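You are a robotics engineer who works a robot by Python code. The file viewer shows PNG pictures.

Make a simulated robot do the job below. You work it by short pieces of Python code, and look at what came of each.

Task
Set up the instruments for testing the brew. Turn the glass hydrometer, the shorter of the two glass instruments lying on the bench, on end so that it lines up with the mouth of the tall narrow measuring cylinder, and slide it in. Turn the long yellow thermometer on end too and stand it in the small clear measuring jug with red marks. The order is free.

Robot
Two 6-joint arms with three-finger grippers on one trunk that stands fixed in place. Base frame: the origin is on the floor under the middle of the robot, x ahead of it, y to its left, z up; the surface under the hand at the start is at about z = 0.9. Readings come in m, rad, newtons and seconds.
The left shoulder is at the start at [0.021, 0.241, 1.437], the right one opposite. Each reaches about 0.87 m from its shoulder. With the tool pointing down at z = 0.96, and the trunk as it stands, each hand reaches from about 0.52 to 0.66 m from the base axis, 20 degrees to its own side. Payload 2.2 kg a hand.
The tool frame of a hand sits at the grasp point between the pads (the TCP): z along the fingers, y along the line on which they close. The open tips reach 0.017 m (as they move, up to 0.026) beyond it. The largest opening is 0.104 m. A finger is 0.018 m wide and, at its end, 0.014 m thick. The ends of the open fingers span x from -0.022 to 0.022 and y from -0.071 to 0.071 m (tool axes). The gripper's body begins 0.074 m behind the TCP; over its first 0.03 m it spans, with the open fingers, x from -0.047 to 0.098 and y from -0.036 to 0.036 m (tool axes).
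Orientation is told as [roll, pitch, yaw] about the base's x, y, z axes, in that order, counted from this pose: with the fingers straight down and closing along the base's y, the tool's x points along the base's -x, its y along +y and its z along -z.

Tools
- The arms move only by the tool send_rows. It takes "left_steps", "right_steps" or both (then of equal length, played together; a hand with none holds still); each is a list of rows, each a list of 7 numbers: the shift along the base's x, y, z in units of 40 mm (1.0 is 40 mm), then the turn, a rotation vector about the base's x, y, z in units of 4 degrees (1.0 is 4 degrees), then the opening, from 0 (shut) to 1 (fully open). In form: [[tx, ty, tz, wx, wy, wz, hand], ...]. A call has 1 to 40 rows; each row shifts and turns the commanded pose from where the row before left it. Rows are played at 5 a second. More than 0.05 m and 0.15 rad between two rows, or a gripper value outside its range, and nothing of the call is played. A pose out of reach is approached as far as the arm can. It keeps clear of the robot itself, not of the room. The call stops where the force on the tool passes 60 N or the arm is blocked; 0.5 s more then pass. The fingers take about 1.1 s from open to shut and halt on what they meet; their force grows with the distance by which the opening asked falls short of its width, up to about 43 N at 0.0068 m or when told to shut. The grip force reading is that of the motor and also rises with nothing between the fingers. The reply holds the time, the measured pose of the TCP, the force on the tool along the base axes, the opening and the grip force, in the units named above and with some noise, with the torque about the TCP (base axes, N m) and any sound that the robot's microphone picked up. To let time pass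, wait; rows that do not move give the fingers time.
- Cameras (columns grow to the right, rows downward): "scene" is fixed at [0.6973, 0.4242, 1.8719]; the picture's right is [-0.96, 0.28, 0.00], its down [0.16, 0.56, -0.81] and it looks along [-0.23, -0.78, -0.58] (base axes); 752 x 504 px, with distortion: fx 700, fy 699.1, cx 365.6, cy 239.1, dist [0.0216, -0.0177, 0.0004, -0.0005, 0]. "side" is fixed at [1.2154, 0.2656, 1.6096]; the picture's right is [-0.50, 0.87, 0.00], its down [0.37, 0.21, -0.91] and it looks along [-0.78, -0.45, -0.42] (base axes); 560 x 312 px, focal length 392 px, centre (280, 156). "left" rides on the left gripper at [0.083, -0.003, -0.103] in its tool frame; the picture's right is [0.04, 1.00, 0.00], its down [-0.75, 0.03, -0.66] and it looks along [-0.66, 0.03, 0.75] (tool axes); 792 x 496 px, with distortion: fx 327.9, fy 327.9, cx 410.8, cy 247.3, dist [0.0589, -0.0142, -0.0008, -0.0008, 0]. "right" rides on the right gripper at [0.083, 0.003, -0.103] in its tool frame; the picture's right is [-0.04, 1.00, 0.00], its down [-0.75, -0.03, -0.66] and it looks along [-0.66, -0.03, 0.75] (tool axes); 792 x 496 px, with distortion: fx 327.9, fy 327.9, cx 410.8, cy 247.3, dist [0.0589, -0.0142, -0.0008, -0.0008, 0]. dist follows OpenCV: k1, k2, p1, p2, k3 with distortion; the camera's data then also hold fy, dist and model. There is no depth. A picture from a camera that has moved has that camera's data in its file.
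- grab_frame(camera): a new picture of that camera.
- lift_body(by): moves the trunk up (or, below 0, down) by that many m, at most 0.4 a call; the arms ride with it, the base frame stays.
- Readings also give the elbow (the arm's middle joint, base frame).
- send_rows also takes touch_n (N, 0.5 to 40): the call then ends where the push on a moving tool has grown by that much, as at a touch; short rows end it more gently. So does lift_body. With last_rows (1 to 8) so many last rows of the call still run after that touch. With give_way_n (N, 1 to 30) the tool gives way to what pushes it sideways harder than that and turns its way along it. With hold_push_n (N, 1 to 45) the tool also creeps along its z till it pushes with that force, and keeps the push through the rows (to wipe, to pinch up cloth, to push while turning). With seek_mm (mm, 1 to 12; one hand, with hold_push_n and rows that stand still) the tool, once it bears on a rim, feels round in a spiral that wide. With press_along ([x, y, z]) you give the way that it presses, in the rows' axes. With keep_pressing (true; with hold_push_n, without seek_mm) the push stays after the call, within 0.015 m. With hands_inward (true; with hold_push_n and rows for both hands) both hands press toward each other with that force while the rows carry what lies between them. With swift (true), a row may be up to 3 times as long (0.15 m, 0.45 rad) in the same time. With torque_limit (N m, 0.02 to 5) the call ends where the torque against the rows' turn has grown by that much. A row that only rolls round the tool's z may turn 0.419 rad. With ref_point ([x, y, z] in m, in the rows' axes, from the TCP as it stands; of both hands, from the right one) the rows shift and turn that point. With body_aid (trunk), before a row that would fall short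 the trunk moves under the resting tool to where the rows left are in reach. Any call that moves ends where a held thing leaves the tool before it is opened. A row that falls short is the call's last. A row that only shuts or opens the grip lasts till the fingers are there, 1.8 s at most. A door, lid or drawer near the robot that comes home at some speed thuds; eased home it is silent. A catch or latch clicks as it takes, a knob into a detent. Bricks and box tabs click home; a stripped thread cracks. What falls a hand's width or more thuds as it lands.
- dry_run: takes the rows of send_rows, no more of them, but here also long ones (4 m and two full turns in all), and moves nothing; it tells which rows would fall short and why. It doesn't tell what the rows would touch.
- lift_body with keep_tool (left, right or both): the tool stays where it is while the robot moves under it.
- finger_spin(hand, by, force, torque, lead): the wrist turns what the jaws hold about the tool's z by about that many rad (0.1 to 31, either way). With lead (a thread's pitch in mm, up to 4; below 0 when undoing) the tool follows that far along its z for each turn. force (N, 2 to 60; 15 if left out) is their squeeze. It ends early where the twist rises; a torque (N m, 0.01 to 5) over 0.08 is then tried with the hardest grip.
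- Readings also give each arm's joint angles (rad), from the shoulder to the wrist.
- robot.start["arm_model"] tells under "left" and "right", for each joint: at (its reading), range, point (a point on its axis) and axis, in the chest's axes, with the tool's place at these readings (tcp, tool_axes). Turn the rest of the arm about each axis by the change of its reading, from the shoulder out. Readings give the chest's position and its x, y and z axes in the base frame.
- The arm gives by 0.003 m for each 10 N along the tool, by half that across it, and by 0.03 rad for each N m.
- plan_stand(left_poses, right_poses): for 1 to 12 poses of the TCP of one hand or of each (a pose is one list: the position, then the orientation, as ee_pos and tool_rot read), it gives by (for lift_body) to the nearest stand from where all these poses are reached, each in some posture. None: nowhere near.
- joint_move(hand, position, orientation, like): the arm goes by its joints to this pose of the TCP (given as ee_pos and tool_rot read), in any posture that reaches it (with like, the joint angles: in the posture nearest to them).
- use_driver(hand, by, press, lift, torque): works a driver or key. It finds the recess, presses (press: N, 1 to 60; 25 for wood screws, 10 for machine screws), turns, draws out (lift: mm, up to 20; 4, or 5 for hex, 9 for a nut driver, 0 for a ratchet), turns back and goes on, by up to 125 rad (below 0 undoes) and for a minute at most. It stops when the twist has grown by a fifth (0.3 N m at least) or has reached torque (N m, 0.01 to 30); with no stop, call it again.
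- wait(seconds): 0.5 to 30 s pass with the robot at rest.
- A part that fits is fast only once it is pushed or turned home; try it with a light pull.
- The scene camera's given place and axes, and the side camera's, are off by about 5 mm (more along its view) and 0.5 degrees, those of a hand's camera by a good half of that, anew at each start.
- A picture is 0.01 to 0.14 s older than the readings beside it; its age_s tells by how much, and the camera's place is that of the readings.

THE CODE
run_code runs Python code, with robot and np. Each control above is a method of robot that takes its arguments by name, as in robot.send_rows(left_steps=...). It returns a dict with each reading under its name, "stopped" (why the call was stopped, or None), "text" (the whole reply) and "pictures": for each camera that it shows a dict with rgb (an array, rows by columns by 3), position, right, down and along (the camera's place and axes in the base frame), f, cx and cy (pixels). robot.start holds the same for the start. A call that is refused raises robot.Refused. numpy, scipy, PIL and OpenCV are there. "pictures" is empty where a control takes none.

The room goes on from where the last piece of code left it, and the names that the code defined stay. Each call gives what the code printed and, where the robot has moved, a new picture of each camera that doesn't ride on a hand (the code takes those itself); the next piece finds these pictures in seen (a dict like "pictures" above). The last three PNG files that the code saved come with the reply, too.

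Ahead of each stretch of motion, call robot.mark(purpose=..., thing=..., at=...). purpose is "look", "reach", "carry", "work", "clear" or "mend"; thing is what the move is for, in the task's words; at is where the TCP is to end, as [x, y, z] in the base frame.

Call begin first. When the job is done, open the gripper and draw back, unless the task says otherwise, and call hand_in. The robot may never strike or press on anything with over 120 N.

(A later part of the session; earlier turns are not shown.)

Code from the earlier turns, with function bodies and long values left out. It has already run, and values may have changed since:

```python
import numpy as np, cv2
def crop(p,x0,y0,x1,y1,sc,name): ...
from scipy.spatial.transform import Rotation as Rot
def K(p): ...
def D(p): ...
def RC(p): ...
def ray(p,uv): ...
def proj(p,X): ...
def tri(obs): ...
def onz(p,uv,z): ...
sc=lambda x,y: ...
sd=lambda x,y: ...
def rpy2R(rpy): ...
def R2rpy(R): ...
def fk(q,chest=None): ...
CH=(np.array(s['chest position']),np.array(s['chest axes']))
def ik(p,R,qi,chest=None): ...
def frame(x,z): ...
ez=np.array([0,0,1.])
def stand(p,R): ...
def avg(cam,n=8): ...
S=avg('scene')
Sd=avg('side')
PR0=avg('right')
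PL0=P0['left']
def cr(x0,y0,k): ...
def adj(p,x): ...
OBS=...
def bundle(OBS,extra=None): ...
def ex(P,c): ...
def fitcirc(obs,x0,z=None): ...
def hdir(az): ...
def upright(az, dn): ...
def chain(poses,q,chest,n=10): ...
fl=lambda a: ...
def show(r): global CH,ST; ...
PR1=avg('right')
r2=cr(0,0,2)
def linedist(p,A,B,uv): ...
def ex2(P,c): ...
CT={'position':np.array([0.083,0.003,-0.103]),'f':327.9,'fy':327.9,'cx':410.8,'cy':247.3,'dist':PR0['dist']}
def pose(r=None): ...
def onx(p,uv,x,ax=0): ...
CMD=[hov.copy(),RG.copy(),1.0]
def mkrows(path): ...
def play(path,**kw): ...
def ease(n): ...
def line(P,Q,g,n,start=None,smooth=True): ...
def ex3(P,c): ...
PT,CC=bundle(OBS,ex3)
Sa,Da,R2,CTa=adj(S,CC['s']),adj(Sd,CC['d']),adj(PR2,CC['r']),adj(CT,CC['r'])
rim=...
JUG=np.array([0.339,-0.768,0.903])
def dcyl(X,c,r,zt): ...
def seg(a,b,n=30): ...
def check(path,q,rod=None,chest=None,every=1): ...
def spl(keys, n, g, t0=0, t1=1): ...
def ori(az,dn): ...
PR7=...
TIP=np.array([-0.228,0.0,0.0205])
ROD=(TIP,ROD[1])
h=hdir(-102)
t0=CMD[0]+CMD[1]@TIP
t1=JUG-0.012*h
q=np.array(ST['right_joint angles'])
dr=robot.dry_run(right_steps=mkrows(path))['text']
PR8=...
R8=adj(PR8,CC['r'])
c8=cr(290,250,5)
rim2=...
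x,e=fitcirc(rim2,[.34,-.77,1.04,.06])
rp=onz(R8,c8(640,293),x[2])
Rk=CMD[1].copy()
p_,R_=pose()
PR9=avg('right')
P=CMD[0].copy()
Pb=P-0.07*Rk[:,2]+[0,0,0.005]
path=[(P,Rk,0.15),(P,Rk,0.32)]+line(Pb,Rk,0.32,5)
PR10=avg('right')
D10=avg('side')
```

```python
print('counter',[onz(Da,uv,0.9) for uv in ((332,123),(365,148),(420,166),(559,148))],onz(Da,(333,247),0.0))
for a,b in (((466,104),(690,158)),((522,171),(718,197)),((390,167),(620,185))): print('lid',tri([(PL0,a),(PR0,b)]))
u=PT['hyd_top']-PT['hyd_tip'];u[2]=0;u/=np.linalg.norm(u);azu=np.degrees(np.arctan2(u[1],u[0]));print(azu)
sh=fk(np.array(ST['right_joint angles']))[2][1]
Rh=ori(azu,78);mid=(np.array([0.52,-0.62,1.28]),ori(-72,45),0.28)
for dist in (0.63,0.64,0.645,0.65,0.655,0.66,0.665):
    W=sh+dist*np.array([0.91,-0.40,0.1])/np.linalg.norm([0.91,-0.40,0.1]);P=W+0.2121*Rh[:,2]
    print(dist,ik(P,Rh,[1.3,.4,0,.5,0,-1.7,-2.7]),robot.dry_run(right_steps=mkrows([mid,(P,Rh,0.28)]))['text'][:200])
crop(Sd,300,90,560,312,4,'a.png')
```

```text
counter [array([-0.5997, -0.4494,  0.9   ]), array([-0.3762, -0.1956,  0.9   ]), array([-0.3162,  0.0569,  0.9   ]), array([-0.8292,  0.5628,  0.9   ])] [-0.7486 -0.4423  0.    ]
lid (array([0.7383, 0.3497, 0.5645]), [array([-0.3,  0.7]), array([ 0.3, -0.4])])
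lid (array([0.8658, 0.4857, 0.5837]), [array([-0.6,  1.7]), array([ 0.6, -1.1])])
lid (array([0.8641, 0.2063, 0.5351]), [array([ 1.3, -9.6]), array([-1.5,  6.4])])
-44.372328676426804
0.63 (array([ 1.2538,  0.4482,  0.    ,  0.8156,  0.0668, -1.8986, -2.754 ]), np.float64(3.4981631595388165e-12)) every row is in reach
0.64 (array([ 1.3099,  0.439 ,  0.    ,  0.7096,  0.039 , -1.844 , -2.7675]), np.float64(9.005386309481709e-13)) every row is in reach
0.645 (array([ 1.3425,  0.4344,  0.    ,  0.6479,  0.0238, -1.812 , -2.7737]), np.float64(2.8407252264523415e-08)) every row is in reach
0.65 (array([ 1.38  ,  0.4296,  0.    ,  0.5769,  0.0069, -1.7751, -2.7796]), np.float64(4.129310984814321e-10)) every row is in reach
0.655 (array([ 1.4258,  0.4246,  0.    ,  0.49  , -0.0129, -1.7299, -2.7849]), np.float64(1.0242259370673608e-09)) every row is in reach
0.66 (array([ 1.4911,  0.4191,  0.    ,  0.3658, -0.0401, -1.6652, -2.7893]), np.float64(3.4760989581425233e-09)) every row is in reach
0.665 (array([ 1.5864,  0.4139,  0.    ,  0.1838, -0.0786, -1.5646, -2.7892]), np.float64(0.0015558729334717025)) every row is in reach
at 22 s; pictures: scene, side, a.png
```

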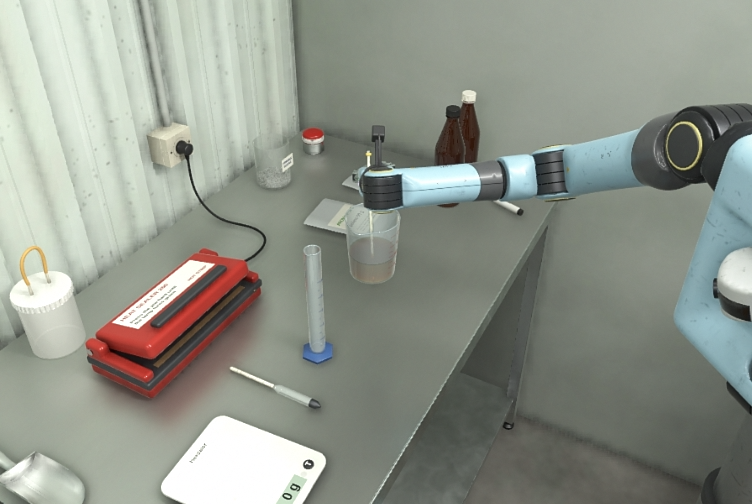

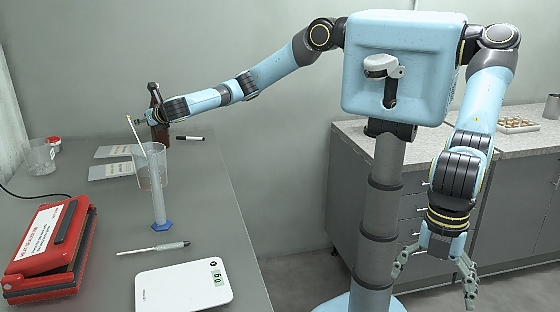

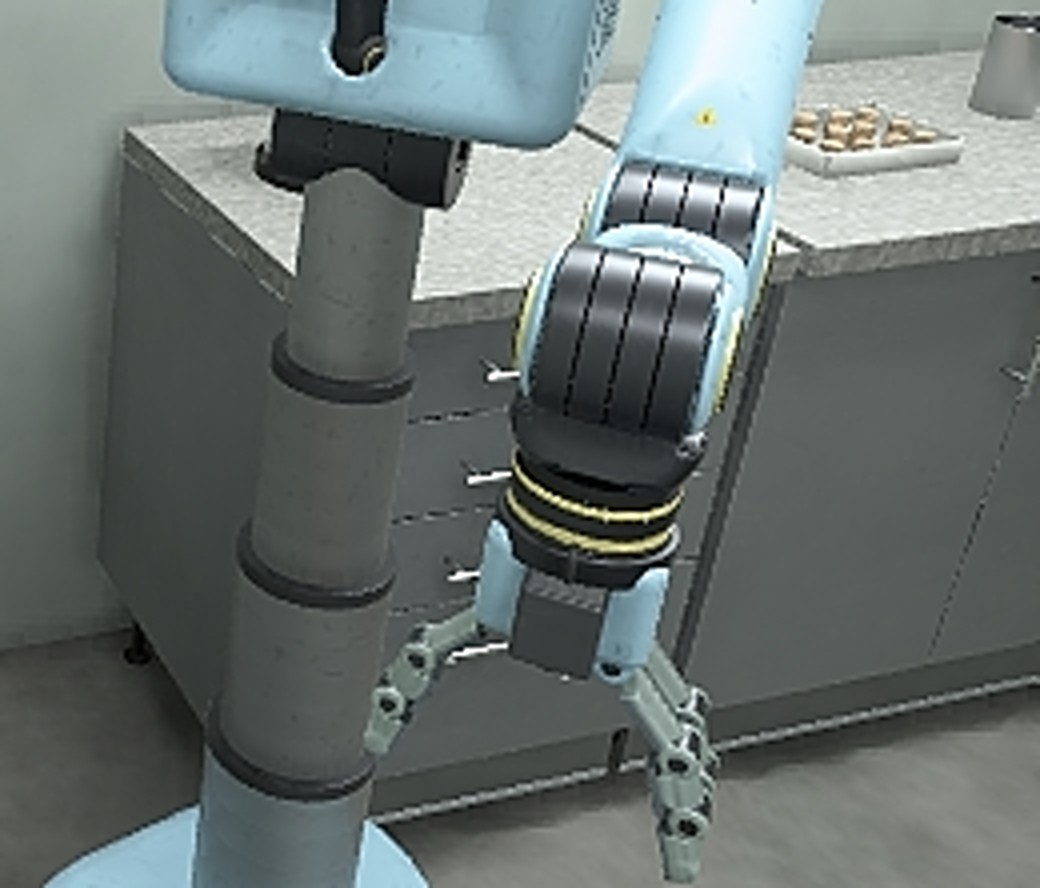

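```python
H0=np.array([*(PT['hyd_top']-0.062*u)[:2],1.365])
keys=[(0,*CMD[0],-102,22.5),(0.3,0.415,-0.69,1.25,-87,29),(0.65,0.54,-0.595,1.335,-65,44),(1,*H0,azu,63)]
path=spl(keys,16,0.28);q=np.array(ST['right_joint angles'])
qe=check(path,q,(np.array([-0.022,0,0.026]),np.array([-0.047,0,-0.1])))
dr=robot.dry_run(right_steps=mkrows(path))['text'];print(dr)
for by in (-0.2,-0.36): check([(H0+[0,0,by],path[-1][1],0.28)],qe,chest=(CH[0]+[-by*0.08,0,by],CH[1]))
if 'every row' in dr:
    robot.mark(purpose='reach',thing='glass hydrometer',at=fl([0.672,-0.531,0.93]))
    r=play(path)
    PR11=avg('right');crop(PR11,0,0,792,496,2,'a.png')
```

```text
0 P[ 0.348 -0.75   1.168] e0.000 dq0.04 q[ 0.08  0.98  1.54 -0.2  -1.74 -1.57] st0.017/0.03 armcyl 0.111 elbz 1.25 tip[ 0.346 -0.765  1.138] cyl 0.160 jug 0.094
 1 P[ 0.359 -0.74   1.184] e0.000 dq0.05 q[ 0.09  0.99  1.59 -0.17 -1.76 -1.6 ] st0.021/0.04 armcyl 0.118 elbz 1.25 tip[ 0.356 -0.755  1.154] cyl 0.152 jug 0.110
 2 P[ 0.372 -0.728  1.202] e0.000 dq0.05 q[ 0.12  1.    1.65 -0.15 -1.78 -1.65] st0.026/0.05 armcyl 0.125 elbz 1.26 tip[ 0.37  -0.742  1.171] cyl 0.146 jug 0.127
 3 P[ 0.388 -0.713  1.222] e0.000 dq0.07 q[ 0.17  1.    1.69 -0.12 -1.8  -1.72] st0.029/0.06 armcyl 0.131 elbz 1.26 tip[ 0.387 -0.727  1.191] cyl 0.142 jug 0.147
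 4 P[ 0.407 -0.697  1.242] e0.000 dq0.09 q[ 0.24  0.98  1.73 -0.11 -1.81 -1.81] st0.032/0.07 armcyl 0.134 elbz 1.26 tip[ 0.407 -0.709  1.211] cyl 0.144 jug 0.169
 5 P[ 0.429 -0.678  1.263] e0.000 dq0.11 q[ 0.33  0.93  1.75 -0.11 -1.83 -1.92] st0.035/0.08 armcyl 0.138 elbz 1.25 tip[ 0.43  -0.69   1.231] cyl 0.147 jug 0.196
 6 P[ 0.456 -0.658  1.285] e0.000 dq0.14 q[ 0.45  0.87  1.74 -0.11 -1.84 -2.06] st0.040/0.10 armcyl 0.149 elbz 1.25 tip[ 0.458 -0.668  1.252] cyl 0.149 jug 0.228
 7 P[ 0.486 -0.637  1.305] e0.000 dq0.14 q[ 0.58  0.78  1.71 -0.12 -1.86 -2.2 ] st0.042/0.11 armcyl 0.164 elbz 1.25 tip[ 0.488 -0.644  1.272] cyl 0.150 jug 0.264
 8 P[ 0.515 -0.615  1.323] e0.000 dq0.13 q[ 0.71  0.7   1.66 -0.12 -1.88 -2.33] st0.041/0.11 armcyl 0.183 elbz 1.26 tip[ 0.517 -0.62   1.29 ] cyl 0.153 jug 0.298
 9 P[ 0.541 -0.594  1.336] e0.000 dq0.10 q[ 0.81  0.63  1.59 -0.12 -1.89 -2.43] st0.036/0.11 armcyl 0.199 elbz 1.27 tip[ 0.543 -0.597  1.302] cyl 0.159 jug 0.329
10 P[ 0.565 -0.574  1.345] e0.000 dq0.09 q[ 0.9   0.57  1.52 -0.11 -1.9  -2.51] st0.032/0.10 armcyl 0.212 elbz 1.28 tip[ 0.565 -0.575  1.311] cyl 0.168 jug 0.355
11 P[ 0.585 -0.556  1.352] e0.000 dq0.08 q[ 0.98  0.51  1.43 -0.1  -1.91 -2.58] st0.029/0.10 armcyl 0.222 elbz 1.30 tip[ 0.585 -0.555  1.318] cyl 0.179 jug 0.380
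12 P[ 0.604 -0.539  1.358] e0.000 dq0.09 q[ 1.06  0.47  1.34 -0.09 -1.92 -2.64] st0.026/0.09 armcyl 0.231 elbz 1.31 tip[ 0.602 -0.537  1.324] cyl 0.190 jug 0.402
13 P[ 0.62  -0.524  1.362] e0.000 dq0.09 q[ 1.13  0.43  1.25 -0.08 -1.92 -2.68] st0.022/0.08 armcyl 0.241 elbz 1.33 tip[ 0.616 -0.52   1.329] cyl 0.201 jug 0.421
14 P[ 0.632 -0.512  1.364] e0.000 dq0.09 q[ 1.18  0.41  1.16 -0.08 -1.91 -2.71] st0.018/0.07 armcyl 0.251 elbz 1.35 tip[ 0.628 -0.507  1.331] cyl 0.210 jug 0.435
15 P[ 0.642 -0.502  1.365] e0.000 dq0.08 q[ 1.23  0.38  1.09 -0.07 -1.91 -2.74] st0.014/0.05 armcyl 0.259 elbz 1.36 tip[ 0.636 -0.497  1.332] cyl 0.217 jug 0.446
every row is in reach
 0 P[ 0.642 -0.502  1.165] e0.000 dq0.10 q[ 1.18  0.41  1.19 -0.04 -1.96 -2.74] st0.395/1.21 armcyl 0.093 elbz 1.15
 0 P[ 0.642 -0.502  1.005] e0.000 dq0.17 q[ 1.15  0.43  1.26 -0.02 -2.   -2.73] st0.423/1.21 armcyl 0.059 elbz 0.98
t: 25.6
right_ee_pos: [0.6422, -0.5001, 1.3637]
right_tool_rot: [0.004, 0.47, 2.369]
right_wrist_force: [-0.5, -0.1, -0.2]
right_moment: [0.01, -0.01, -0.02]
right_opening: 0.0288
right_finger_force: 0.1
right_joint angles: [1.23, 0.379, 0.0, 1.082, -0.079, -1.902, -2.742]
right_elbow: [0.3323, -0.3703, 1.358]
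right joints allow a turn about the tool's z of: [5.76, -0.175]
trunk travel left (down, up): [-0.629, 0.113]
chest position: [0.0019, -0.0002, 1.4371]
chest axes: [[1.0, 0.0, -0.0031], [0.0, 1.0, 0.0002], [0.0031, -0.0002, 1.0]]
stopped None err [ 0.0002  0.002  -0.0013] [-0.0017  0.0034  0.    ]
at 26 s; pictures: scene, side, a.png
```

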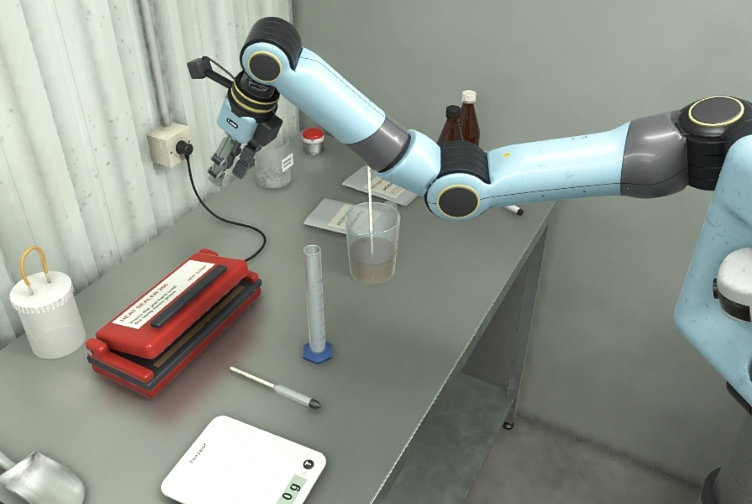

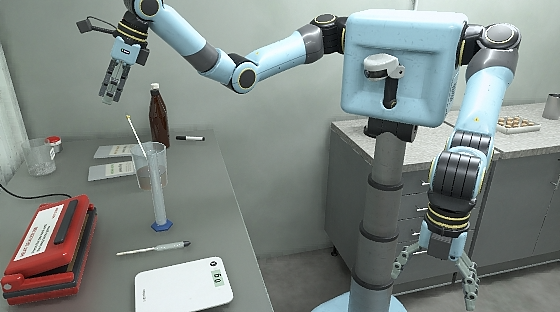

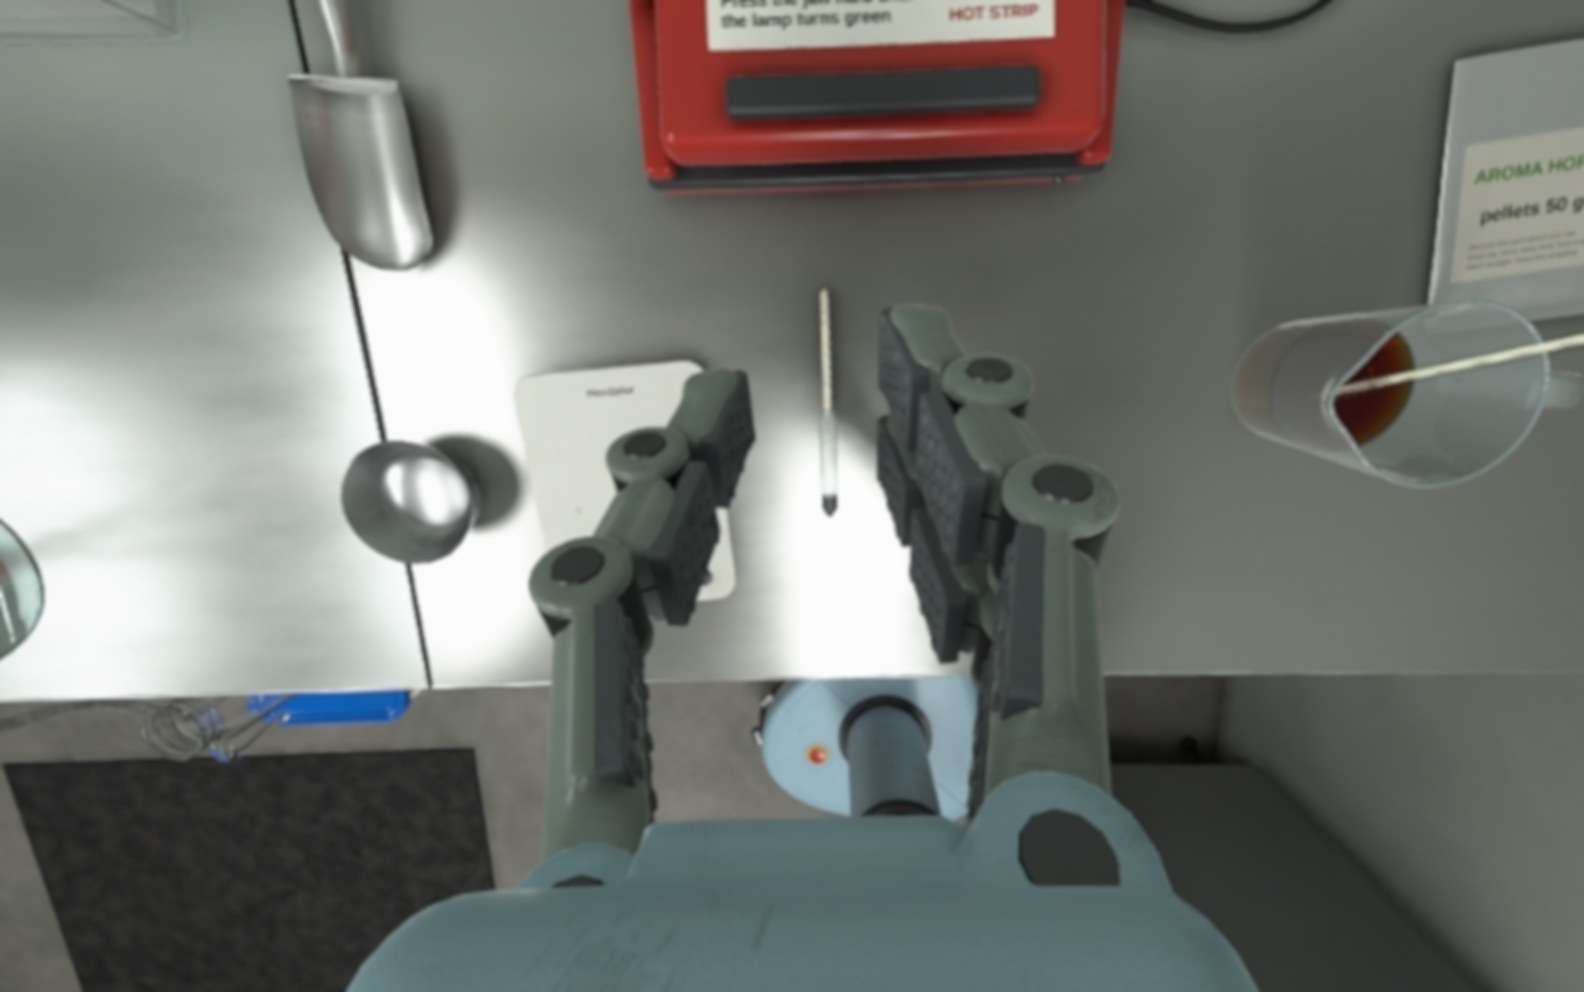

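```python
r=robot.lift_body(by=-0.30);show(r);print(r['left_ee_pos'],r['left_elbow'],r['left_wrist_force'])
CMD[0]=CMD[0]+[0,0,-0.30];print(CMD[0],pose()[0],Rot.from_matrix(pose()[1]@CMD[1].T).as_rotvec())
PR12=avg('right');crop(PR12,0,0,792,496,2,'a.png');crop(PR12,360,110,470,350,5,'b.png')
```

```text
t: 30.0
right_ee_pos: [0.6424, -0.5016, 1.0648]
right_tool_rot: [0.003, 0.474, 2.367]
right_wrist_force: [-0.1, -0.5, -1.5]
right_moment: [-0.01, 0.04, 0.02]
right_opening: 0.0288
right_finger_force: 0.1
right_joint angles: [1.26, 0.414, 0.0, 1.229, -0.035, -1.988, -2.735]
right_elbow: [0.345, -0.3792, 1.0394]
trunk travel left (down, up): [-0.329, 0.413]
chest position: [0.0257, 0.0007, 1.1375]
chest axes: [[0.9953, 0.0, -0.0973], [0.0, 1.0, 0.0001], [0.0973, -0.0001, 0.9953]]
[0.6129, 0.2412, 0.8131] [0.3116, 0.2392, 0.9206] [0.6, -0.3, 0.2]
[ 0.642  -0.5021  1.065 ] [ 0.6424 -0.5016  1.0648] [-0.0038 -0.0001 -0.0015]
at 30 s; pictures: scene, side, a.png, b.png
```

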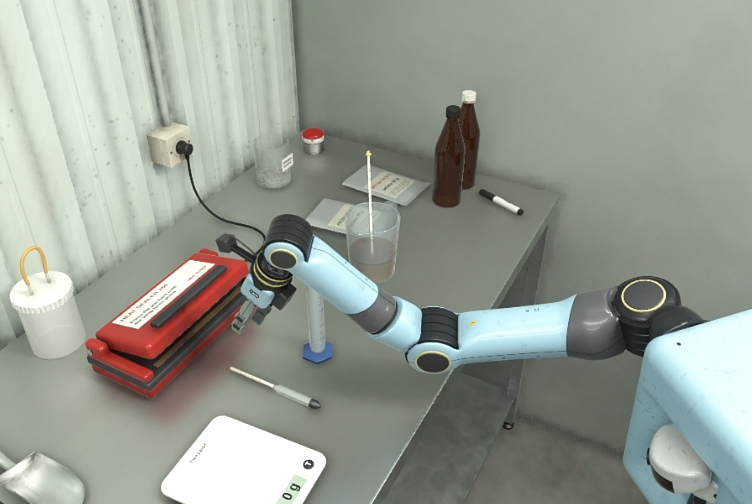

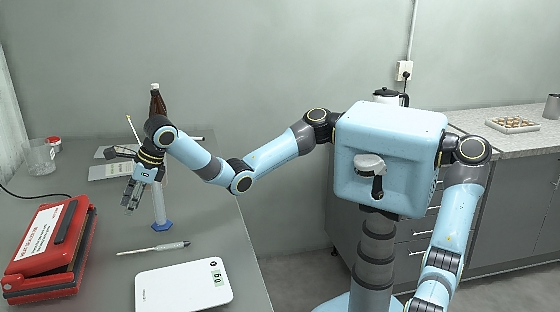

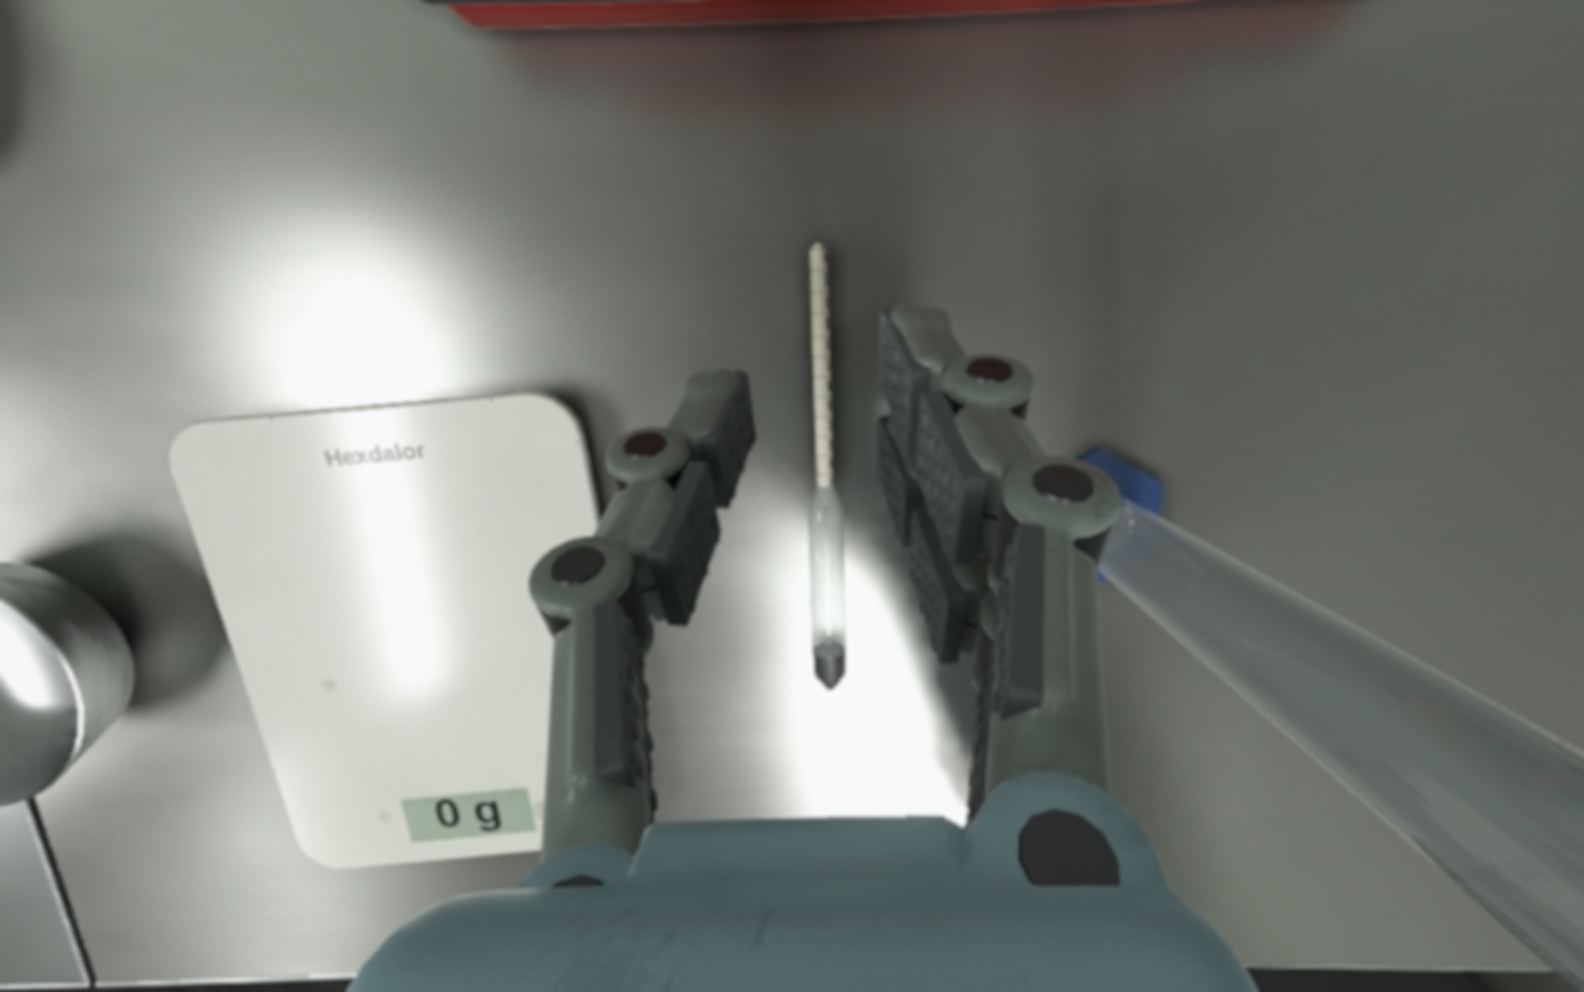

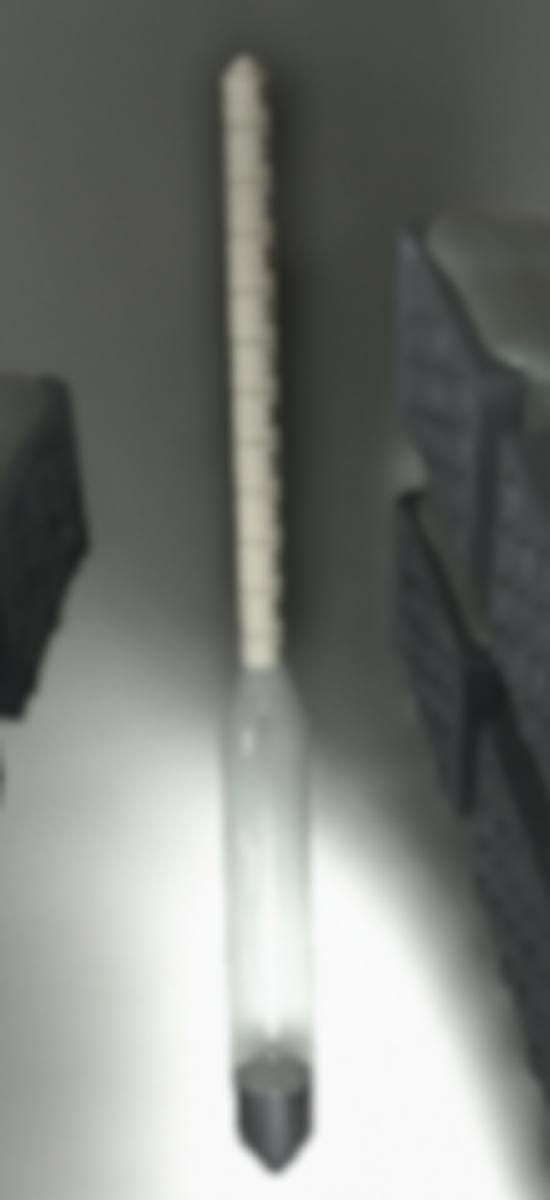

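```python
c12=cr(360,110,5)
for k,uv in {'hyd_tip':(275,1174),'hyd_top':(245,55),'hyd_neck':(262,670)}.items(): OBS[k].append(('r',PR12,c12(*uv)))
for k,uv in {'hyd_tip':(829.5,515),'hyd_top':(824,289.5),'hyd_neck':(827.5,409)}.items(): OBS[k].append(('r',PR11,r2(*uv)))
def axdist(p,uv,c):
    o,d=ray(p,uv);n=np.cross(d,ez);n/=np.linalg.norm(n);return (c-o)@n
def edgefit(p,c,R=0.0155):
    pass
E12=[((1162,517),(1103,568)),((1584,742),(1584,985))]
def ex4(P,c):
    C=adj(PR12,c['r']);C1=adj(PR1,c['r'])
    return ex3(P,c)+[(P['hyd_tip'][2]-0.9085)/0.0007]+[(axdist(C,r2(*a),P['cyl_top'])+axdist(C,r2(*b),P['cyl_top']))/0.002 for a,b in (((1200,537),(1140,598)),((1560,731),(1540,947)))]
PT,CC=bundle(OBS,ex4)
Sa,Da,R12,CTa=adj(S,CC['s']),adj(Sd,CC['d']),adj(PR12,CC['r']),adj(CT,CC['r'])
w=lambda a,b:np.linalg.norm(onz(R12,c12(*a),.9085)-onz(R12,c12(*b),.9085))
print('stem',w((229,300),(276,300)),'bulb',w((226,850),(311,850)),w((236,1100),(312,1100)),'len',np.linalg.norm(PT['hyd_top']-PT['hyd_tip']))
print([axdist(R12,r2(*a),PT['cyl_top']) for a in ((1200,537),(1140,598),(1560,731),(1540,947))])
CYL=PT['cyl_top'].copy()
u=PT['hyd_top']-PT['hyd_tip'];u[2]=0;u/=np.linalg.norm(u);azu=np.degrees(np.arctan2(u[1],u[0]));print(azu)
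q=np.array(ST['right_joint angles']);print(fk(q)[0],pose()[0])
for d in (0.012,0.016,0.02,0.025):
    for a in (8,10,12,14):
        R=ori(azu,90-a);P=PT['hyd_top']-d*u-0.021*R[:,2];qq,e=ik(P,R,q);J=fk(qq)[2]
        print(d,a,round(e,4),qq.round(2),np.linalg.norm(J[5]-J[1]).round(4),dcyl(np.r_[seg(J[4],J[5]),seg(J[5],P)],CYL,.016,CYL[2]).round(3))
crop(PR12,530,200,792,496,4,'a.png')
```

```text
hyd_tip [ 0.5443 -0.403   0.9085] [0.0006 0.0006 0.0007]
hyd_top [ 0.6872 -0.5451  0.9081] [0.0007 0.0006 0.001 ]
hyd_neck [ 0.6149 -0.473   0.9082] [0.0006 0.0006 0.0013]
th_bulb [ 0.475  -0.5021  0.9042] [0.0007 0.0008 0.0009]
th_cap [ 0.283  -0.6934  0.9063] [0.0009 0.0011 0.0013]
cyl_top [ 0.5168 -0.5462  1.1485] [0.0008 0.0007 0.0012]
cyl_base [ 0.5165 -0.5462  0.903 ] [0.0007 0.0007 0.0012]
spout [ 0.3883 -0.7158  1.0445] [0.0009 0.0009 0.0014]
cost 44.833489831272416 100 [[-0.0012 -0.0008 -0.0073 -0.0017  0.0024  0.0009]
 [ 0.0015 -0.0013  0.002   0.0017 -0.0088  0.0056]
 [ 0.0017 -0.0004 -0.0005 -0.0004 -0.0001 -0.0031]]
stem 0.007969496512083892 bulb 0.015684054450632392 0.014543670926860286 len 0.2014992969099826
[np.float64(0.014709532264927853), np.float64(-0.013922772084374806), np.float64(0.015160055620946265), np.float64(-0.01487806100992949)]
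-44.8314659135292
[ 0.6422 -0.5005  1.0661] [ 0.6424 -0.5016  1.0648]
0.012 8 0.0043 [ 1.58  0.42  0.    0.18 -0.01 -1.52 -2.78] 0.6628 0.07
0.012 10 0.0 [ 1.51  0.42  0.    0.31  0.   -1.57 -2.77] 0.6615 0.072
0.012 12 0.0 [ 1.4   0.43  0.    0.51  0.03 -1.64 -2.76] 0.6541 0.072
0.012 14 0.0 [ 1.34  0.43  0.    0.63  0.04 -1.67 -2.74] 0.6467 0.073
0.016 8 0.0017 [ 1.58  0.42  0.    0.18 -0.01 -1.53 -2.78] 0.6628 0.071
0.016 10 0.0 [ 1.44  0.42  0.    0.43  0.03 -1.63 -2.76] 0.6578 0.072
0.016 12 0.0 [ 1.37  0.43  0.    0.57  0.05 -1.67 -2.75] 0.6504 0.073
0.016 14 0.0 [ 1.31  0.43  0.    0.67  0.05 -1.69 -2.74] 0.643 0.074
0.02 8 0.0 [ 1.51  0.42  0.    0.31  0.01 -1.6  -2.77] 0.6616 0.072
0.02 10 0.0 [ 1.4   0.43  0.    0.51  0.04 -1.68 -2.75] 0.6541 0.072
0.02 12 0.0 [ 1.34  0.43  0.    0.63  0.06 -1.7  -2.74] 0.6466 0.073
0.02 14 0.0 [ 1.29  0.43  0.    0.72  0.06 -1.72 -2.73] 0.6393 0.075
0.025 8 0.0 [ 1.44  0.42  0.    0.45  0.04 -1.68 -2.76] 0.6569 0.072
0.025 10 0.0 [ 1.36  0.43  0.    0.59  0.06 -1.72 -2.75] 0.6494 0.073
0.025 12 0.0 [ 1.31  0.43  0.    0.69  0.07 -1.73 -2.73] 0.642 0.074
0.025 14 0.0 [ 1.26  0.43  0.    0.77  0.07 -1.74 -2.72] 0.6346 0.076
at 30 s; pictures: a.png
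```

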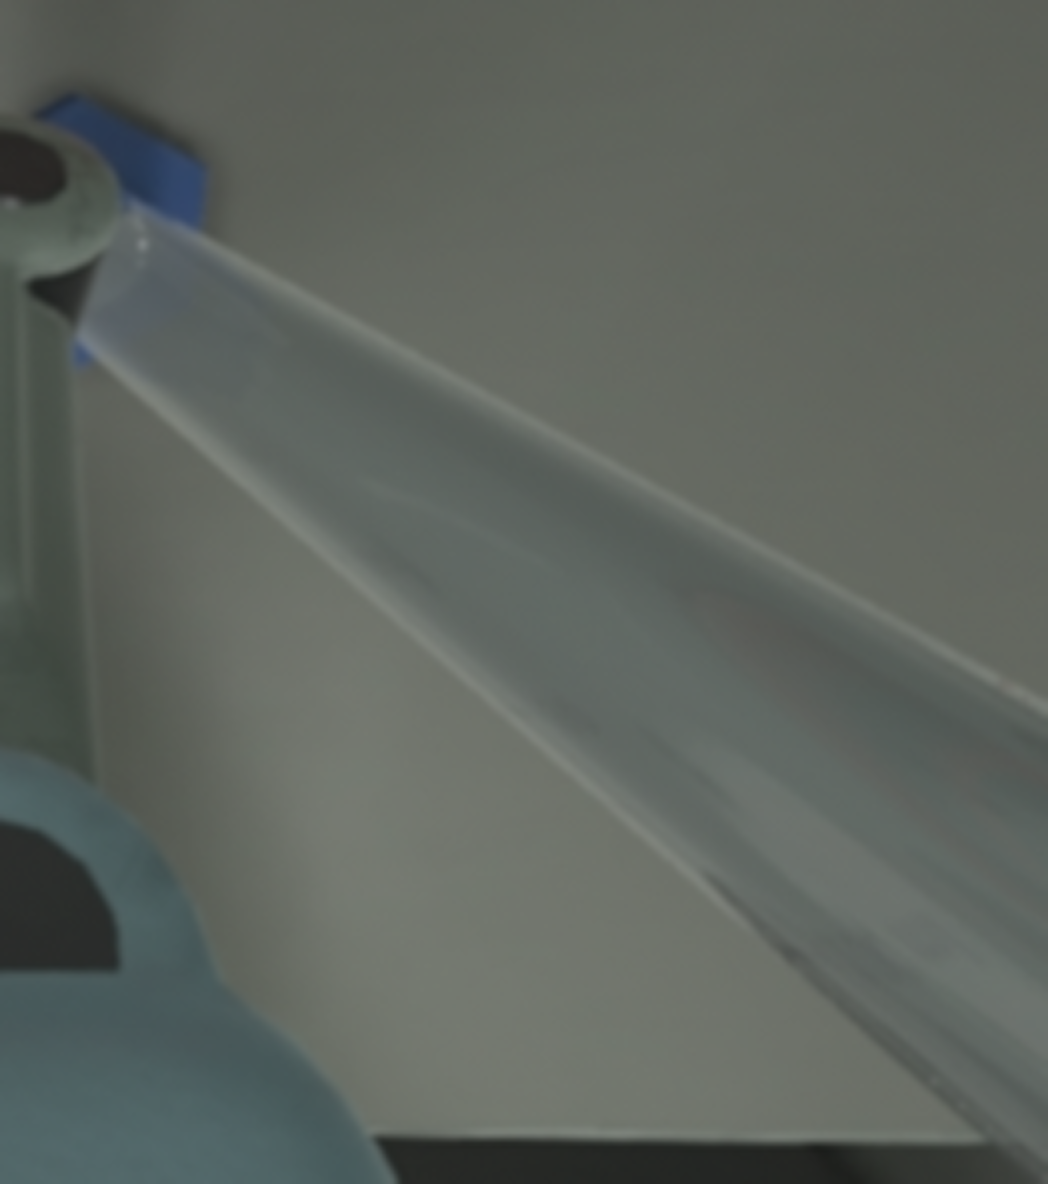

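```python
c3=cr(250,0,3)
for a,b in (((398,558),(409,660)),((432,562),(442,658))):
    print([(z,onx(CTa,c3(*a),z,2)[0].round(4),onx(CTa,c3(*b),z,2)[0].round(4)) for z in (0.021,0.023,0.025)])
RH=ori(azu,90-10.3);GH=PT['hyd_top']-0.015*u-0.0217*RH[:,2];print(GH)
PG=GH+[0,0,0.016]
path=line(PG,RH,0.25,10);check(path,q,every=2)
dr=robot.dry_run(right_steps=mkrows(path+[(GH-[0,0,.004],RH,.25)]))['text'];print(dr)
if 'every row' in dr:
    robot.mark(purpose='reach',thing='glass hydrometer',at=fl(GH))
    r=play(path)
    PR13=avg('right');crop(PR13,250,0,560,420,3,'a.png')
```

```text
[(0.021, np.float64(0.0112), np.float64(-0.0068)), (0.023, np.float64(0.01), np.float64(-0.0083)), (0.025, np.float64(0.0089), np.float64(-0.0097))]
[(0.021, np.float64(0.0104), np.float64(-0.0066)), (0.023, np.float64(0.0092), np.float64(-0.0081)), (0.025, np.float64(0.008), np.float64(-0.0095))]
[ 0.6738 -0.5318  0.9294]
 0 P[ 0.643 -0.503  1.062] e0.000 dq0.02 q[ 1.26  0.42  1.21 -0.02 -1.98 -2.73] st0.004/0.01 armcyl 0.059 elbz 1.04
 2 P[ 0.649 -0.509  1.039] e0.000 dq0.05 q[ 1.27  0.43  1.13  0.   -1.95 -2.73] st0.014/0.03 armcyl 0.055 elbz 1.04
 4 P[ 0.658 -0.517  1.005] e0.000 dq0.09 q[ 1.29  0.43  0.96  0.03 -1.89 -2.73] st0.019/0.04 armcyl 0.040 elbz 1.05
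 6 P[ 0.667 -0.525  0.971] e0.000 dq0.12 q[ 1.35  0.43  0.74  0.04 -1.79 -2.74] st0.017/0.04 armcyl 0.031 elbz 1.07
 8 P[ 0.673 -0.531  0.949] e0.000 dq0.12 q[ 1.45  0.43  0.49  0.02 -1.68 -2.76] st0.010/0.02 armcyl 0.027 elbz 1.10
 9 P[ 0.674 -0.532  0.945] e0.000 dq0.06 q[ 1.47  0.42  0.43  0.02 -1.66 -2.77] st0.004/0.01 armcyl 0.027 elbz 1.10
every row is in reach
t: 32.6
right_ee_pos: [0.6752, -0.5309, 0.9442]
right_tool_rot: [0.004, 0.18, 2.355]
right_wrist_force: [-0.2, -0.7, -0.6]
right_moment: [-0.01, 0.0, -0.03]
right_opening: 0.026
right_finger_force: 0.1
right_joint angles: [1.463, 0.421, 0.0, 0.45, 0.014, -1.665, -2.759]
right_elbow: [0.3598, -0.3825, 1.1008]
right joints allow a turn about the tool's z of: [5.76, -0.175]
trunk travel left (down, up): [-0.329, 0.413]
chest position: [0.0257, 0.0008, 1.1374]
chest axes: [[0.9952, 0.0, -0.0974], [0.0, 1.0, 0.0001], [0.0974, -0.0001, 0.9952]]
stopped None err [ 0.0014  0.0009 -0.0012] [-0.0029  0.0026 -0.0049]
at 33 s; pictures: scene, side, a.png
```

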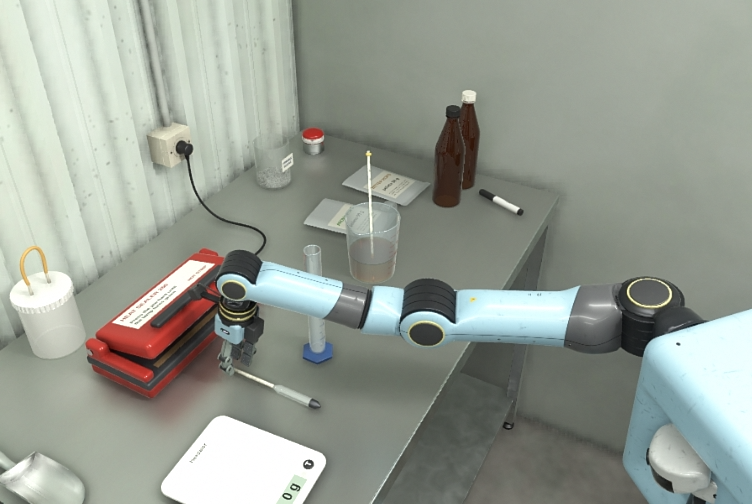

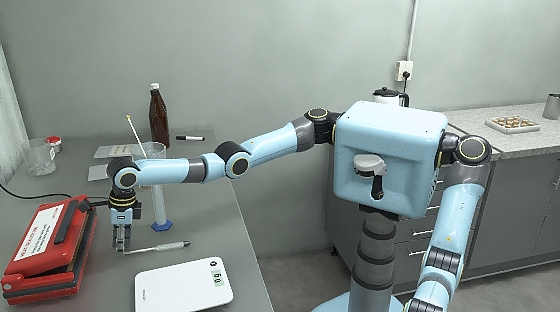

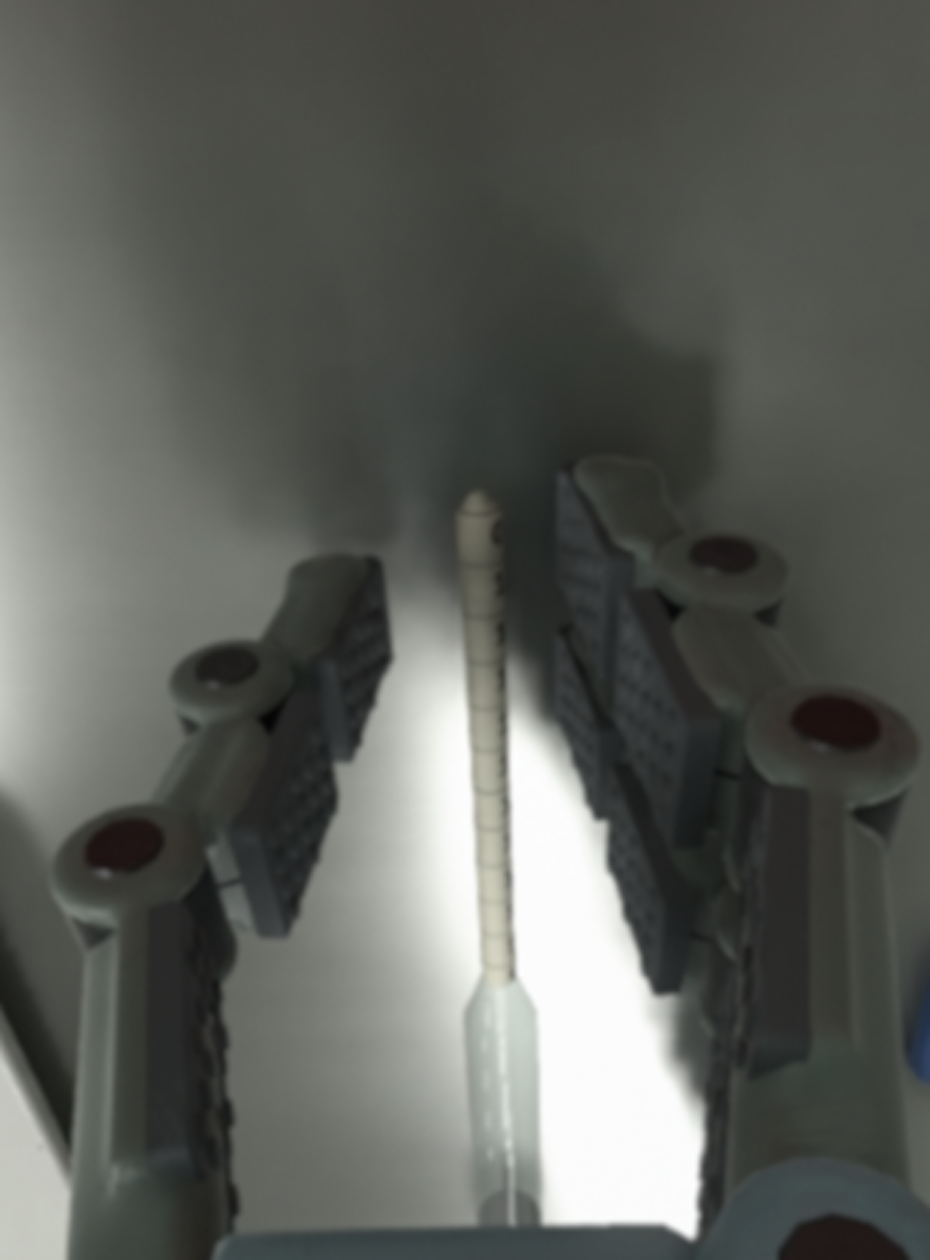

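```python
R13=adj(PR13,CC['r']);L=[onz(R13,c3(*a),0.9079) for a in ((478,489),(499,985),(508,1200))];print(L,PT['hyd_top'],PT['hyd_neck'])
p_,R_=pose();print([R_.T@(X-p_) for X in L])
goal=L[0]-0.015*u-0.0217*RH[:,2]
pm=np.array(PR13['position'])-R_@CT['position']
dxy=goal-pm;dxy[2]=0;print(pm,dxy)
T=CMD[0]+dxy
path=[(T-[0,0,0.004],RH,0.19),(T-[0,0,0.008],RH,0.19)]+[(T-[0,0,0.008+0.0013*i],RH,0.19) for i in range(1,10)]
if np.linalg.norm(dxy)<0.004:
    r=play(path,touch_n=2.5)
    PR14=avg('right');crop(PR14,250,0,560,420,3,'a.png')
```

```text
[array([ 0.686 , -0.5451,  0.9079]), array([ 0.6112, -0.4699,  0.9079]), array([ 0.5606, -0.4191,  0.9079])] [ 0.6872 -0.5451  0.9081] [ 0.6149 -0.473   0.9082]
[array([0.0108, 0.0022, 0.0389]), array([-0.0935,  0.0021,  0.0199]), array([-0.164 ,  0.0021,  0.0071])]
[ 0.6737 -0.5309  0.945 ] [-0.0011 -0.0008  0.    ]
t: 35.2
right_ee_pos: [0.6744, -0.5332, 0.9295]
right_tool_rot: [0.004, 0.178, 2.357]
right_wrist_force: [0.2, -0.1, -0.3]
right_moment: [-0.02, 0.0, -0.02]
right_opening: 0.02
right_finger_force: 0.0
right_joint angles: [1.438, 0.422, 0.0, 0.449, 0.024, -1.642, -2.758]
right_elbow: [0.3554, -0.3821, 1.0945]
right joints allow a turn about the tool's z of: [5.76, -0.175]
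trunk travel left (down, up): [-0.329, 0.412]
chest position: [0.0257, 0.0008, 1.1374]
chest axes: [[0.9953, 0.0, -0.0973], [0.0, 1.0, 0.0001], [0.0973, -0.0001, 0.9953]]
stopped in row 10 (right hand): the force on the tool changed by as much as was asked; the commanded pose now lies on the row's line, as far along as the tool got
stopped stopped in row 10 (right hand): the force on the tool changed by as much as was asked; the commanded pose now lies on the row's line, as far along as the tool got err [ 0.0017 -0.0006  0.0038] [-0.0015  0.004  -0.0028]
at 35 s; pictures: scene, side, a.png
```

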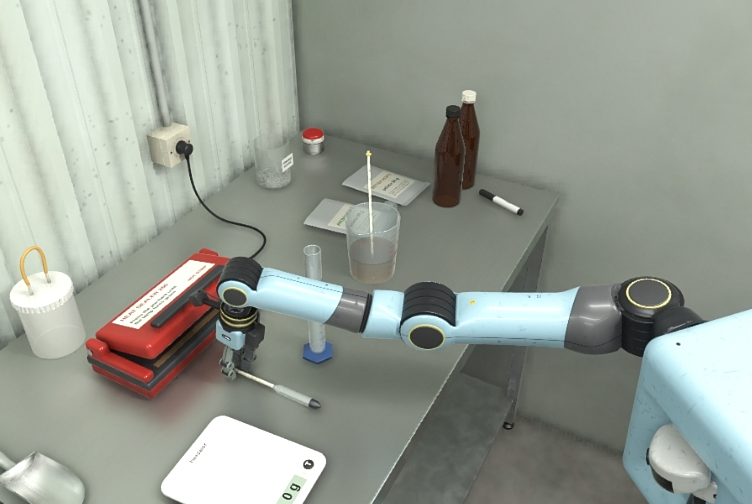

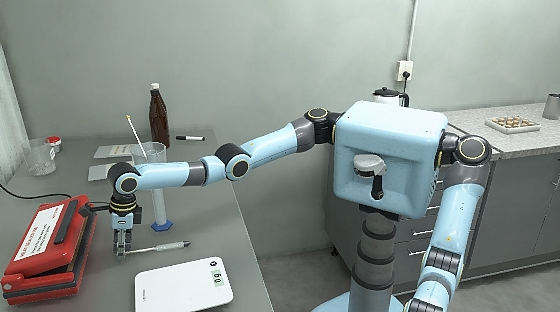

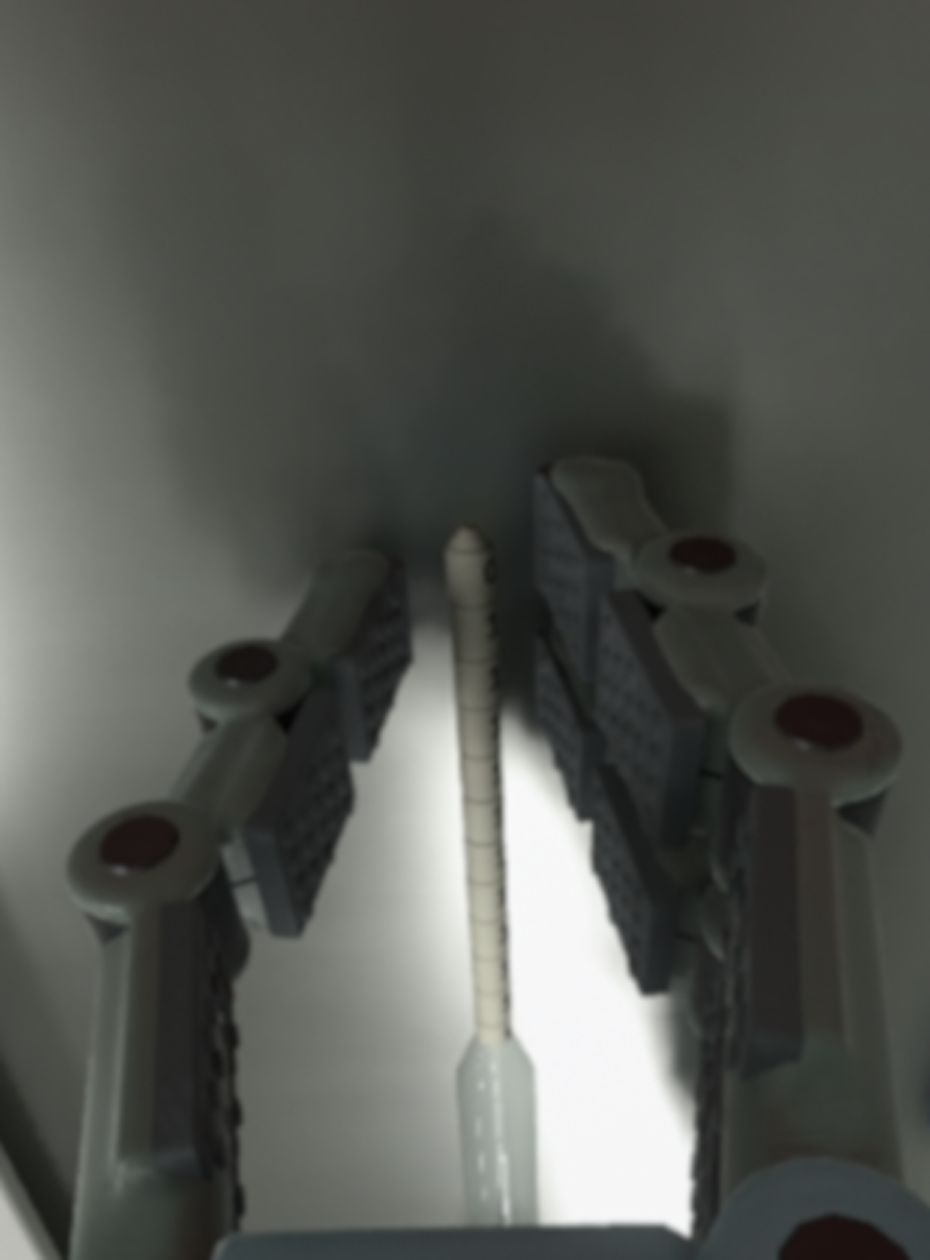

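```python
CMD[1]=RH.copy();CMD[0]=np.array([T[0],T[1],CMD[0][2]])
R14=adj(PR14,CC['r']);p_,R_=pose();pm=PR14['position']-R_@CT['position']
print([R_.T@(onz(R14,c3(*a),0.9079)-pm) for a in ((466,527),(494,1042),(501,1215))])
P=CMD[0].copy();gH=0.005
r=play([(P,RH,0.115),(P,RH,gH),(P,RH,gH)])
PR15=avg('right');crop(PR15,250,0,560,420,3,'a.png');S15=avg('scene');D15=avg('side');ST15=ST
crop(S15,200,320,340,420,7,'b.png')
```

```text
[array([ 0.0139, -0.0006,  0.0248]), array([-0.0895, -0.0003,  0.0062]), array([-0.1431, -0.0006, -0.0034])]
t: 36.7
right_ee_pos: [0.6733, -0.5332, 0.9293]
right_tool_rot: [0.005, 0.178, 2.357]
right_wrist_force: [0.9, 0.1, -0.8]
right_mean force: [-0.31, -0.06, 0.21]
right_moment: [-0.03, -0.02, -0.01]
right_opening: 0.0082
right_finger_force: 42.7
right_joint angles: [1.429, 0.424, 0.0, 0.464, 0.026, -1.651, -2.758]
right_elbow: [0.3574, -0.3824, 1.0929]
right joints allow a turn about the tool's z of: [5.76, -0.175]
trunk travel left (down, up): [-0.329, 0.412]
chest position: [0.0257, 0.0008, 1.1374]
chest axes: [[0.9952, 0.0, -0.0974], [0.0, 1.0, 0.0001], [0.0974, -0.0001, 0.9952]]
stopped None err [ 0.0006 -0.0006 -0.0002] [-0.0022  0.0047 -0.003 ]
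at 37 s; pictures: scene, side, a.png, b.png
```

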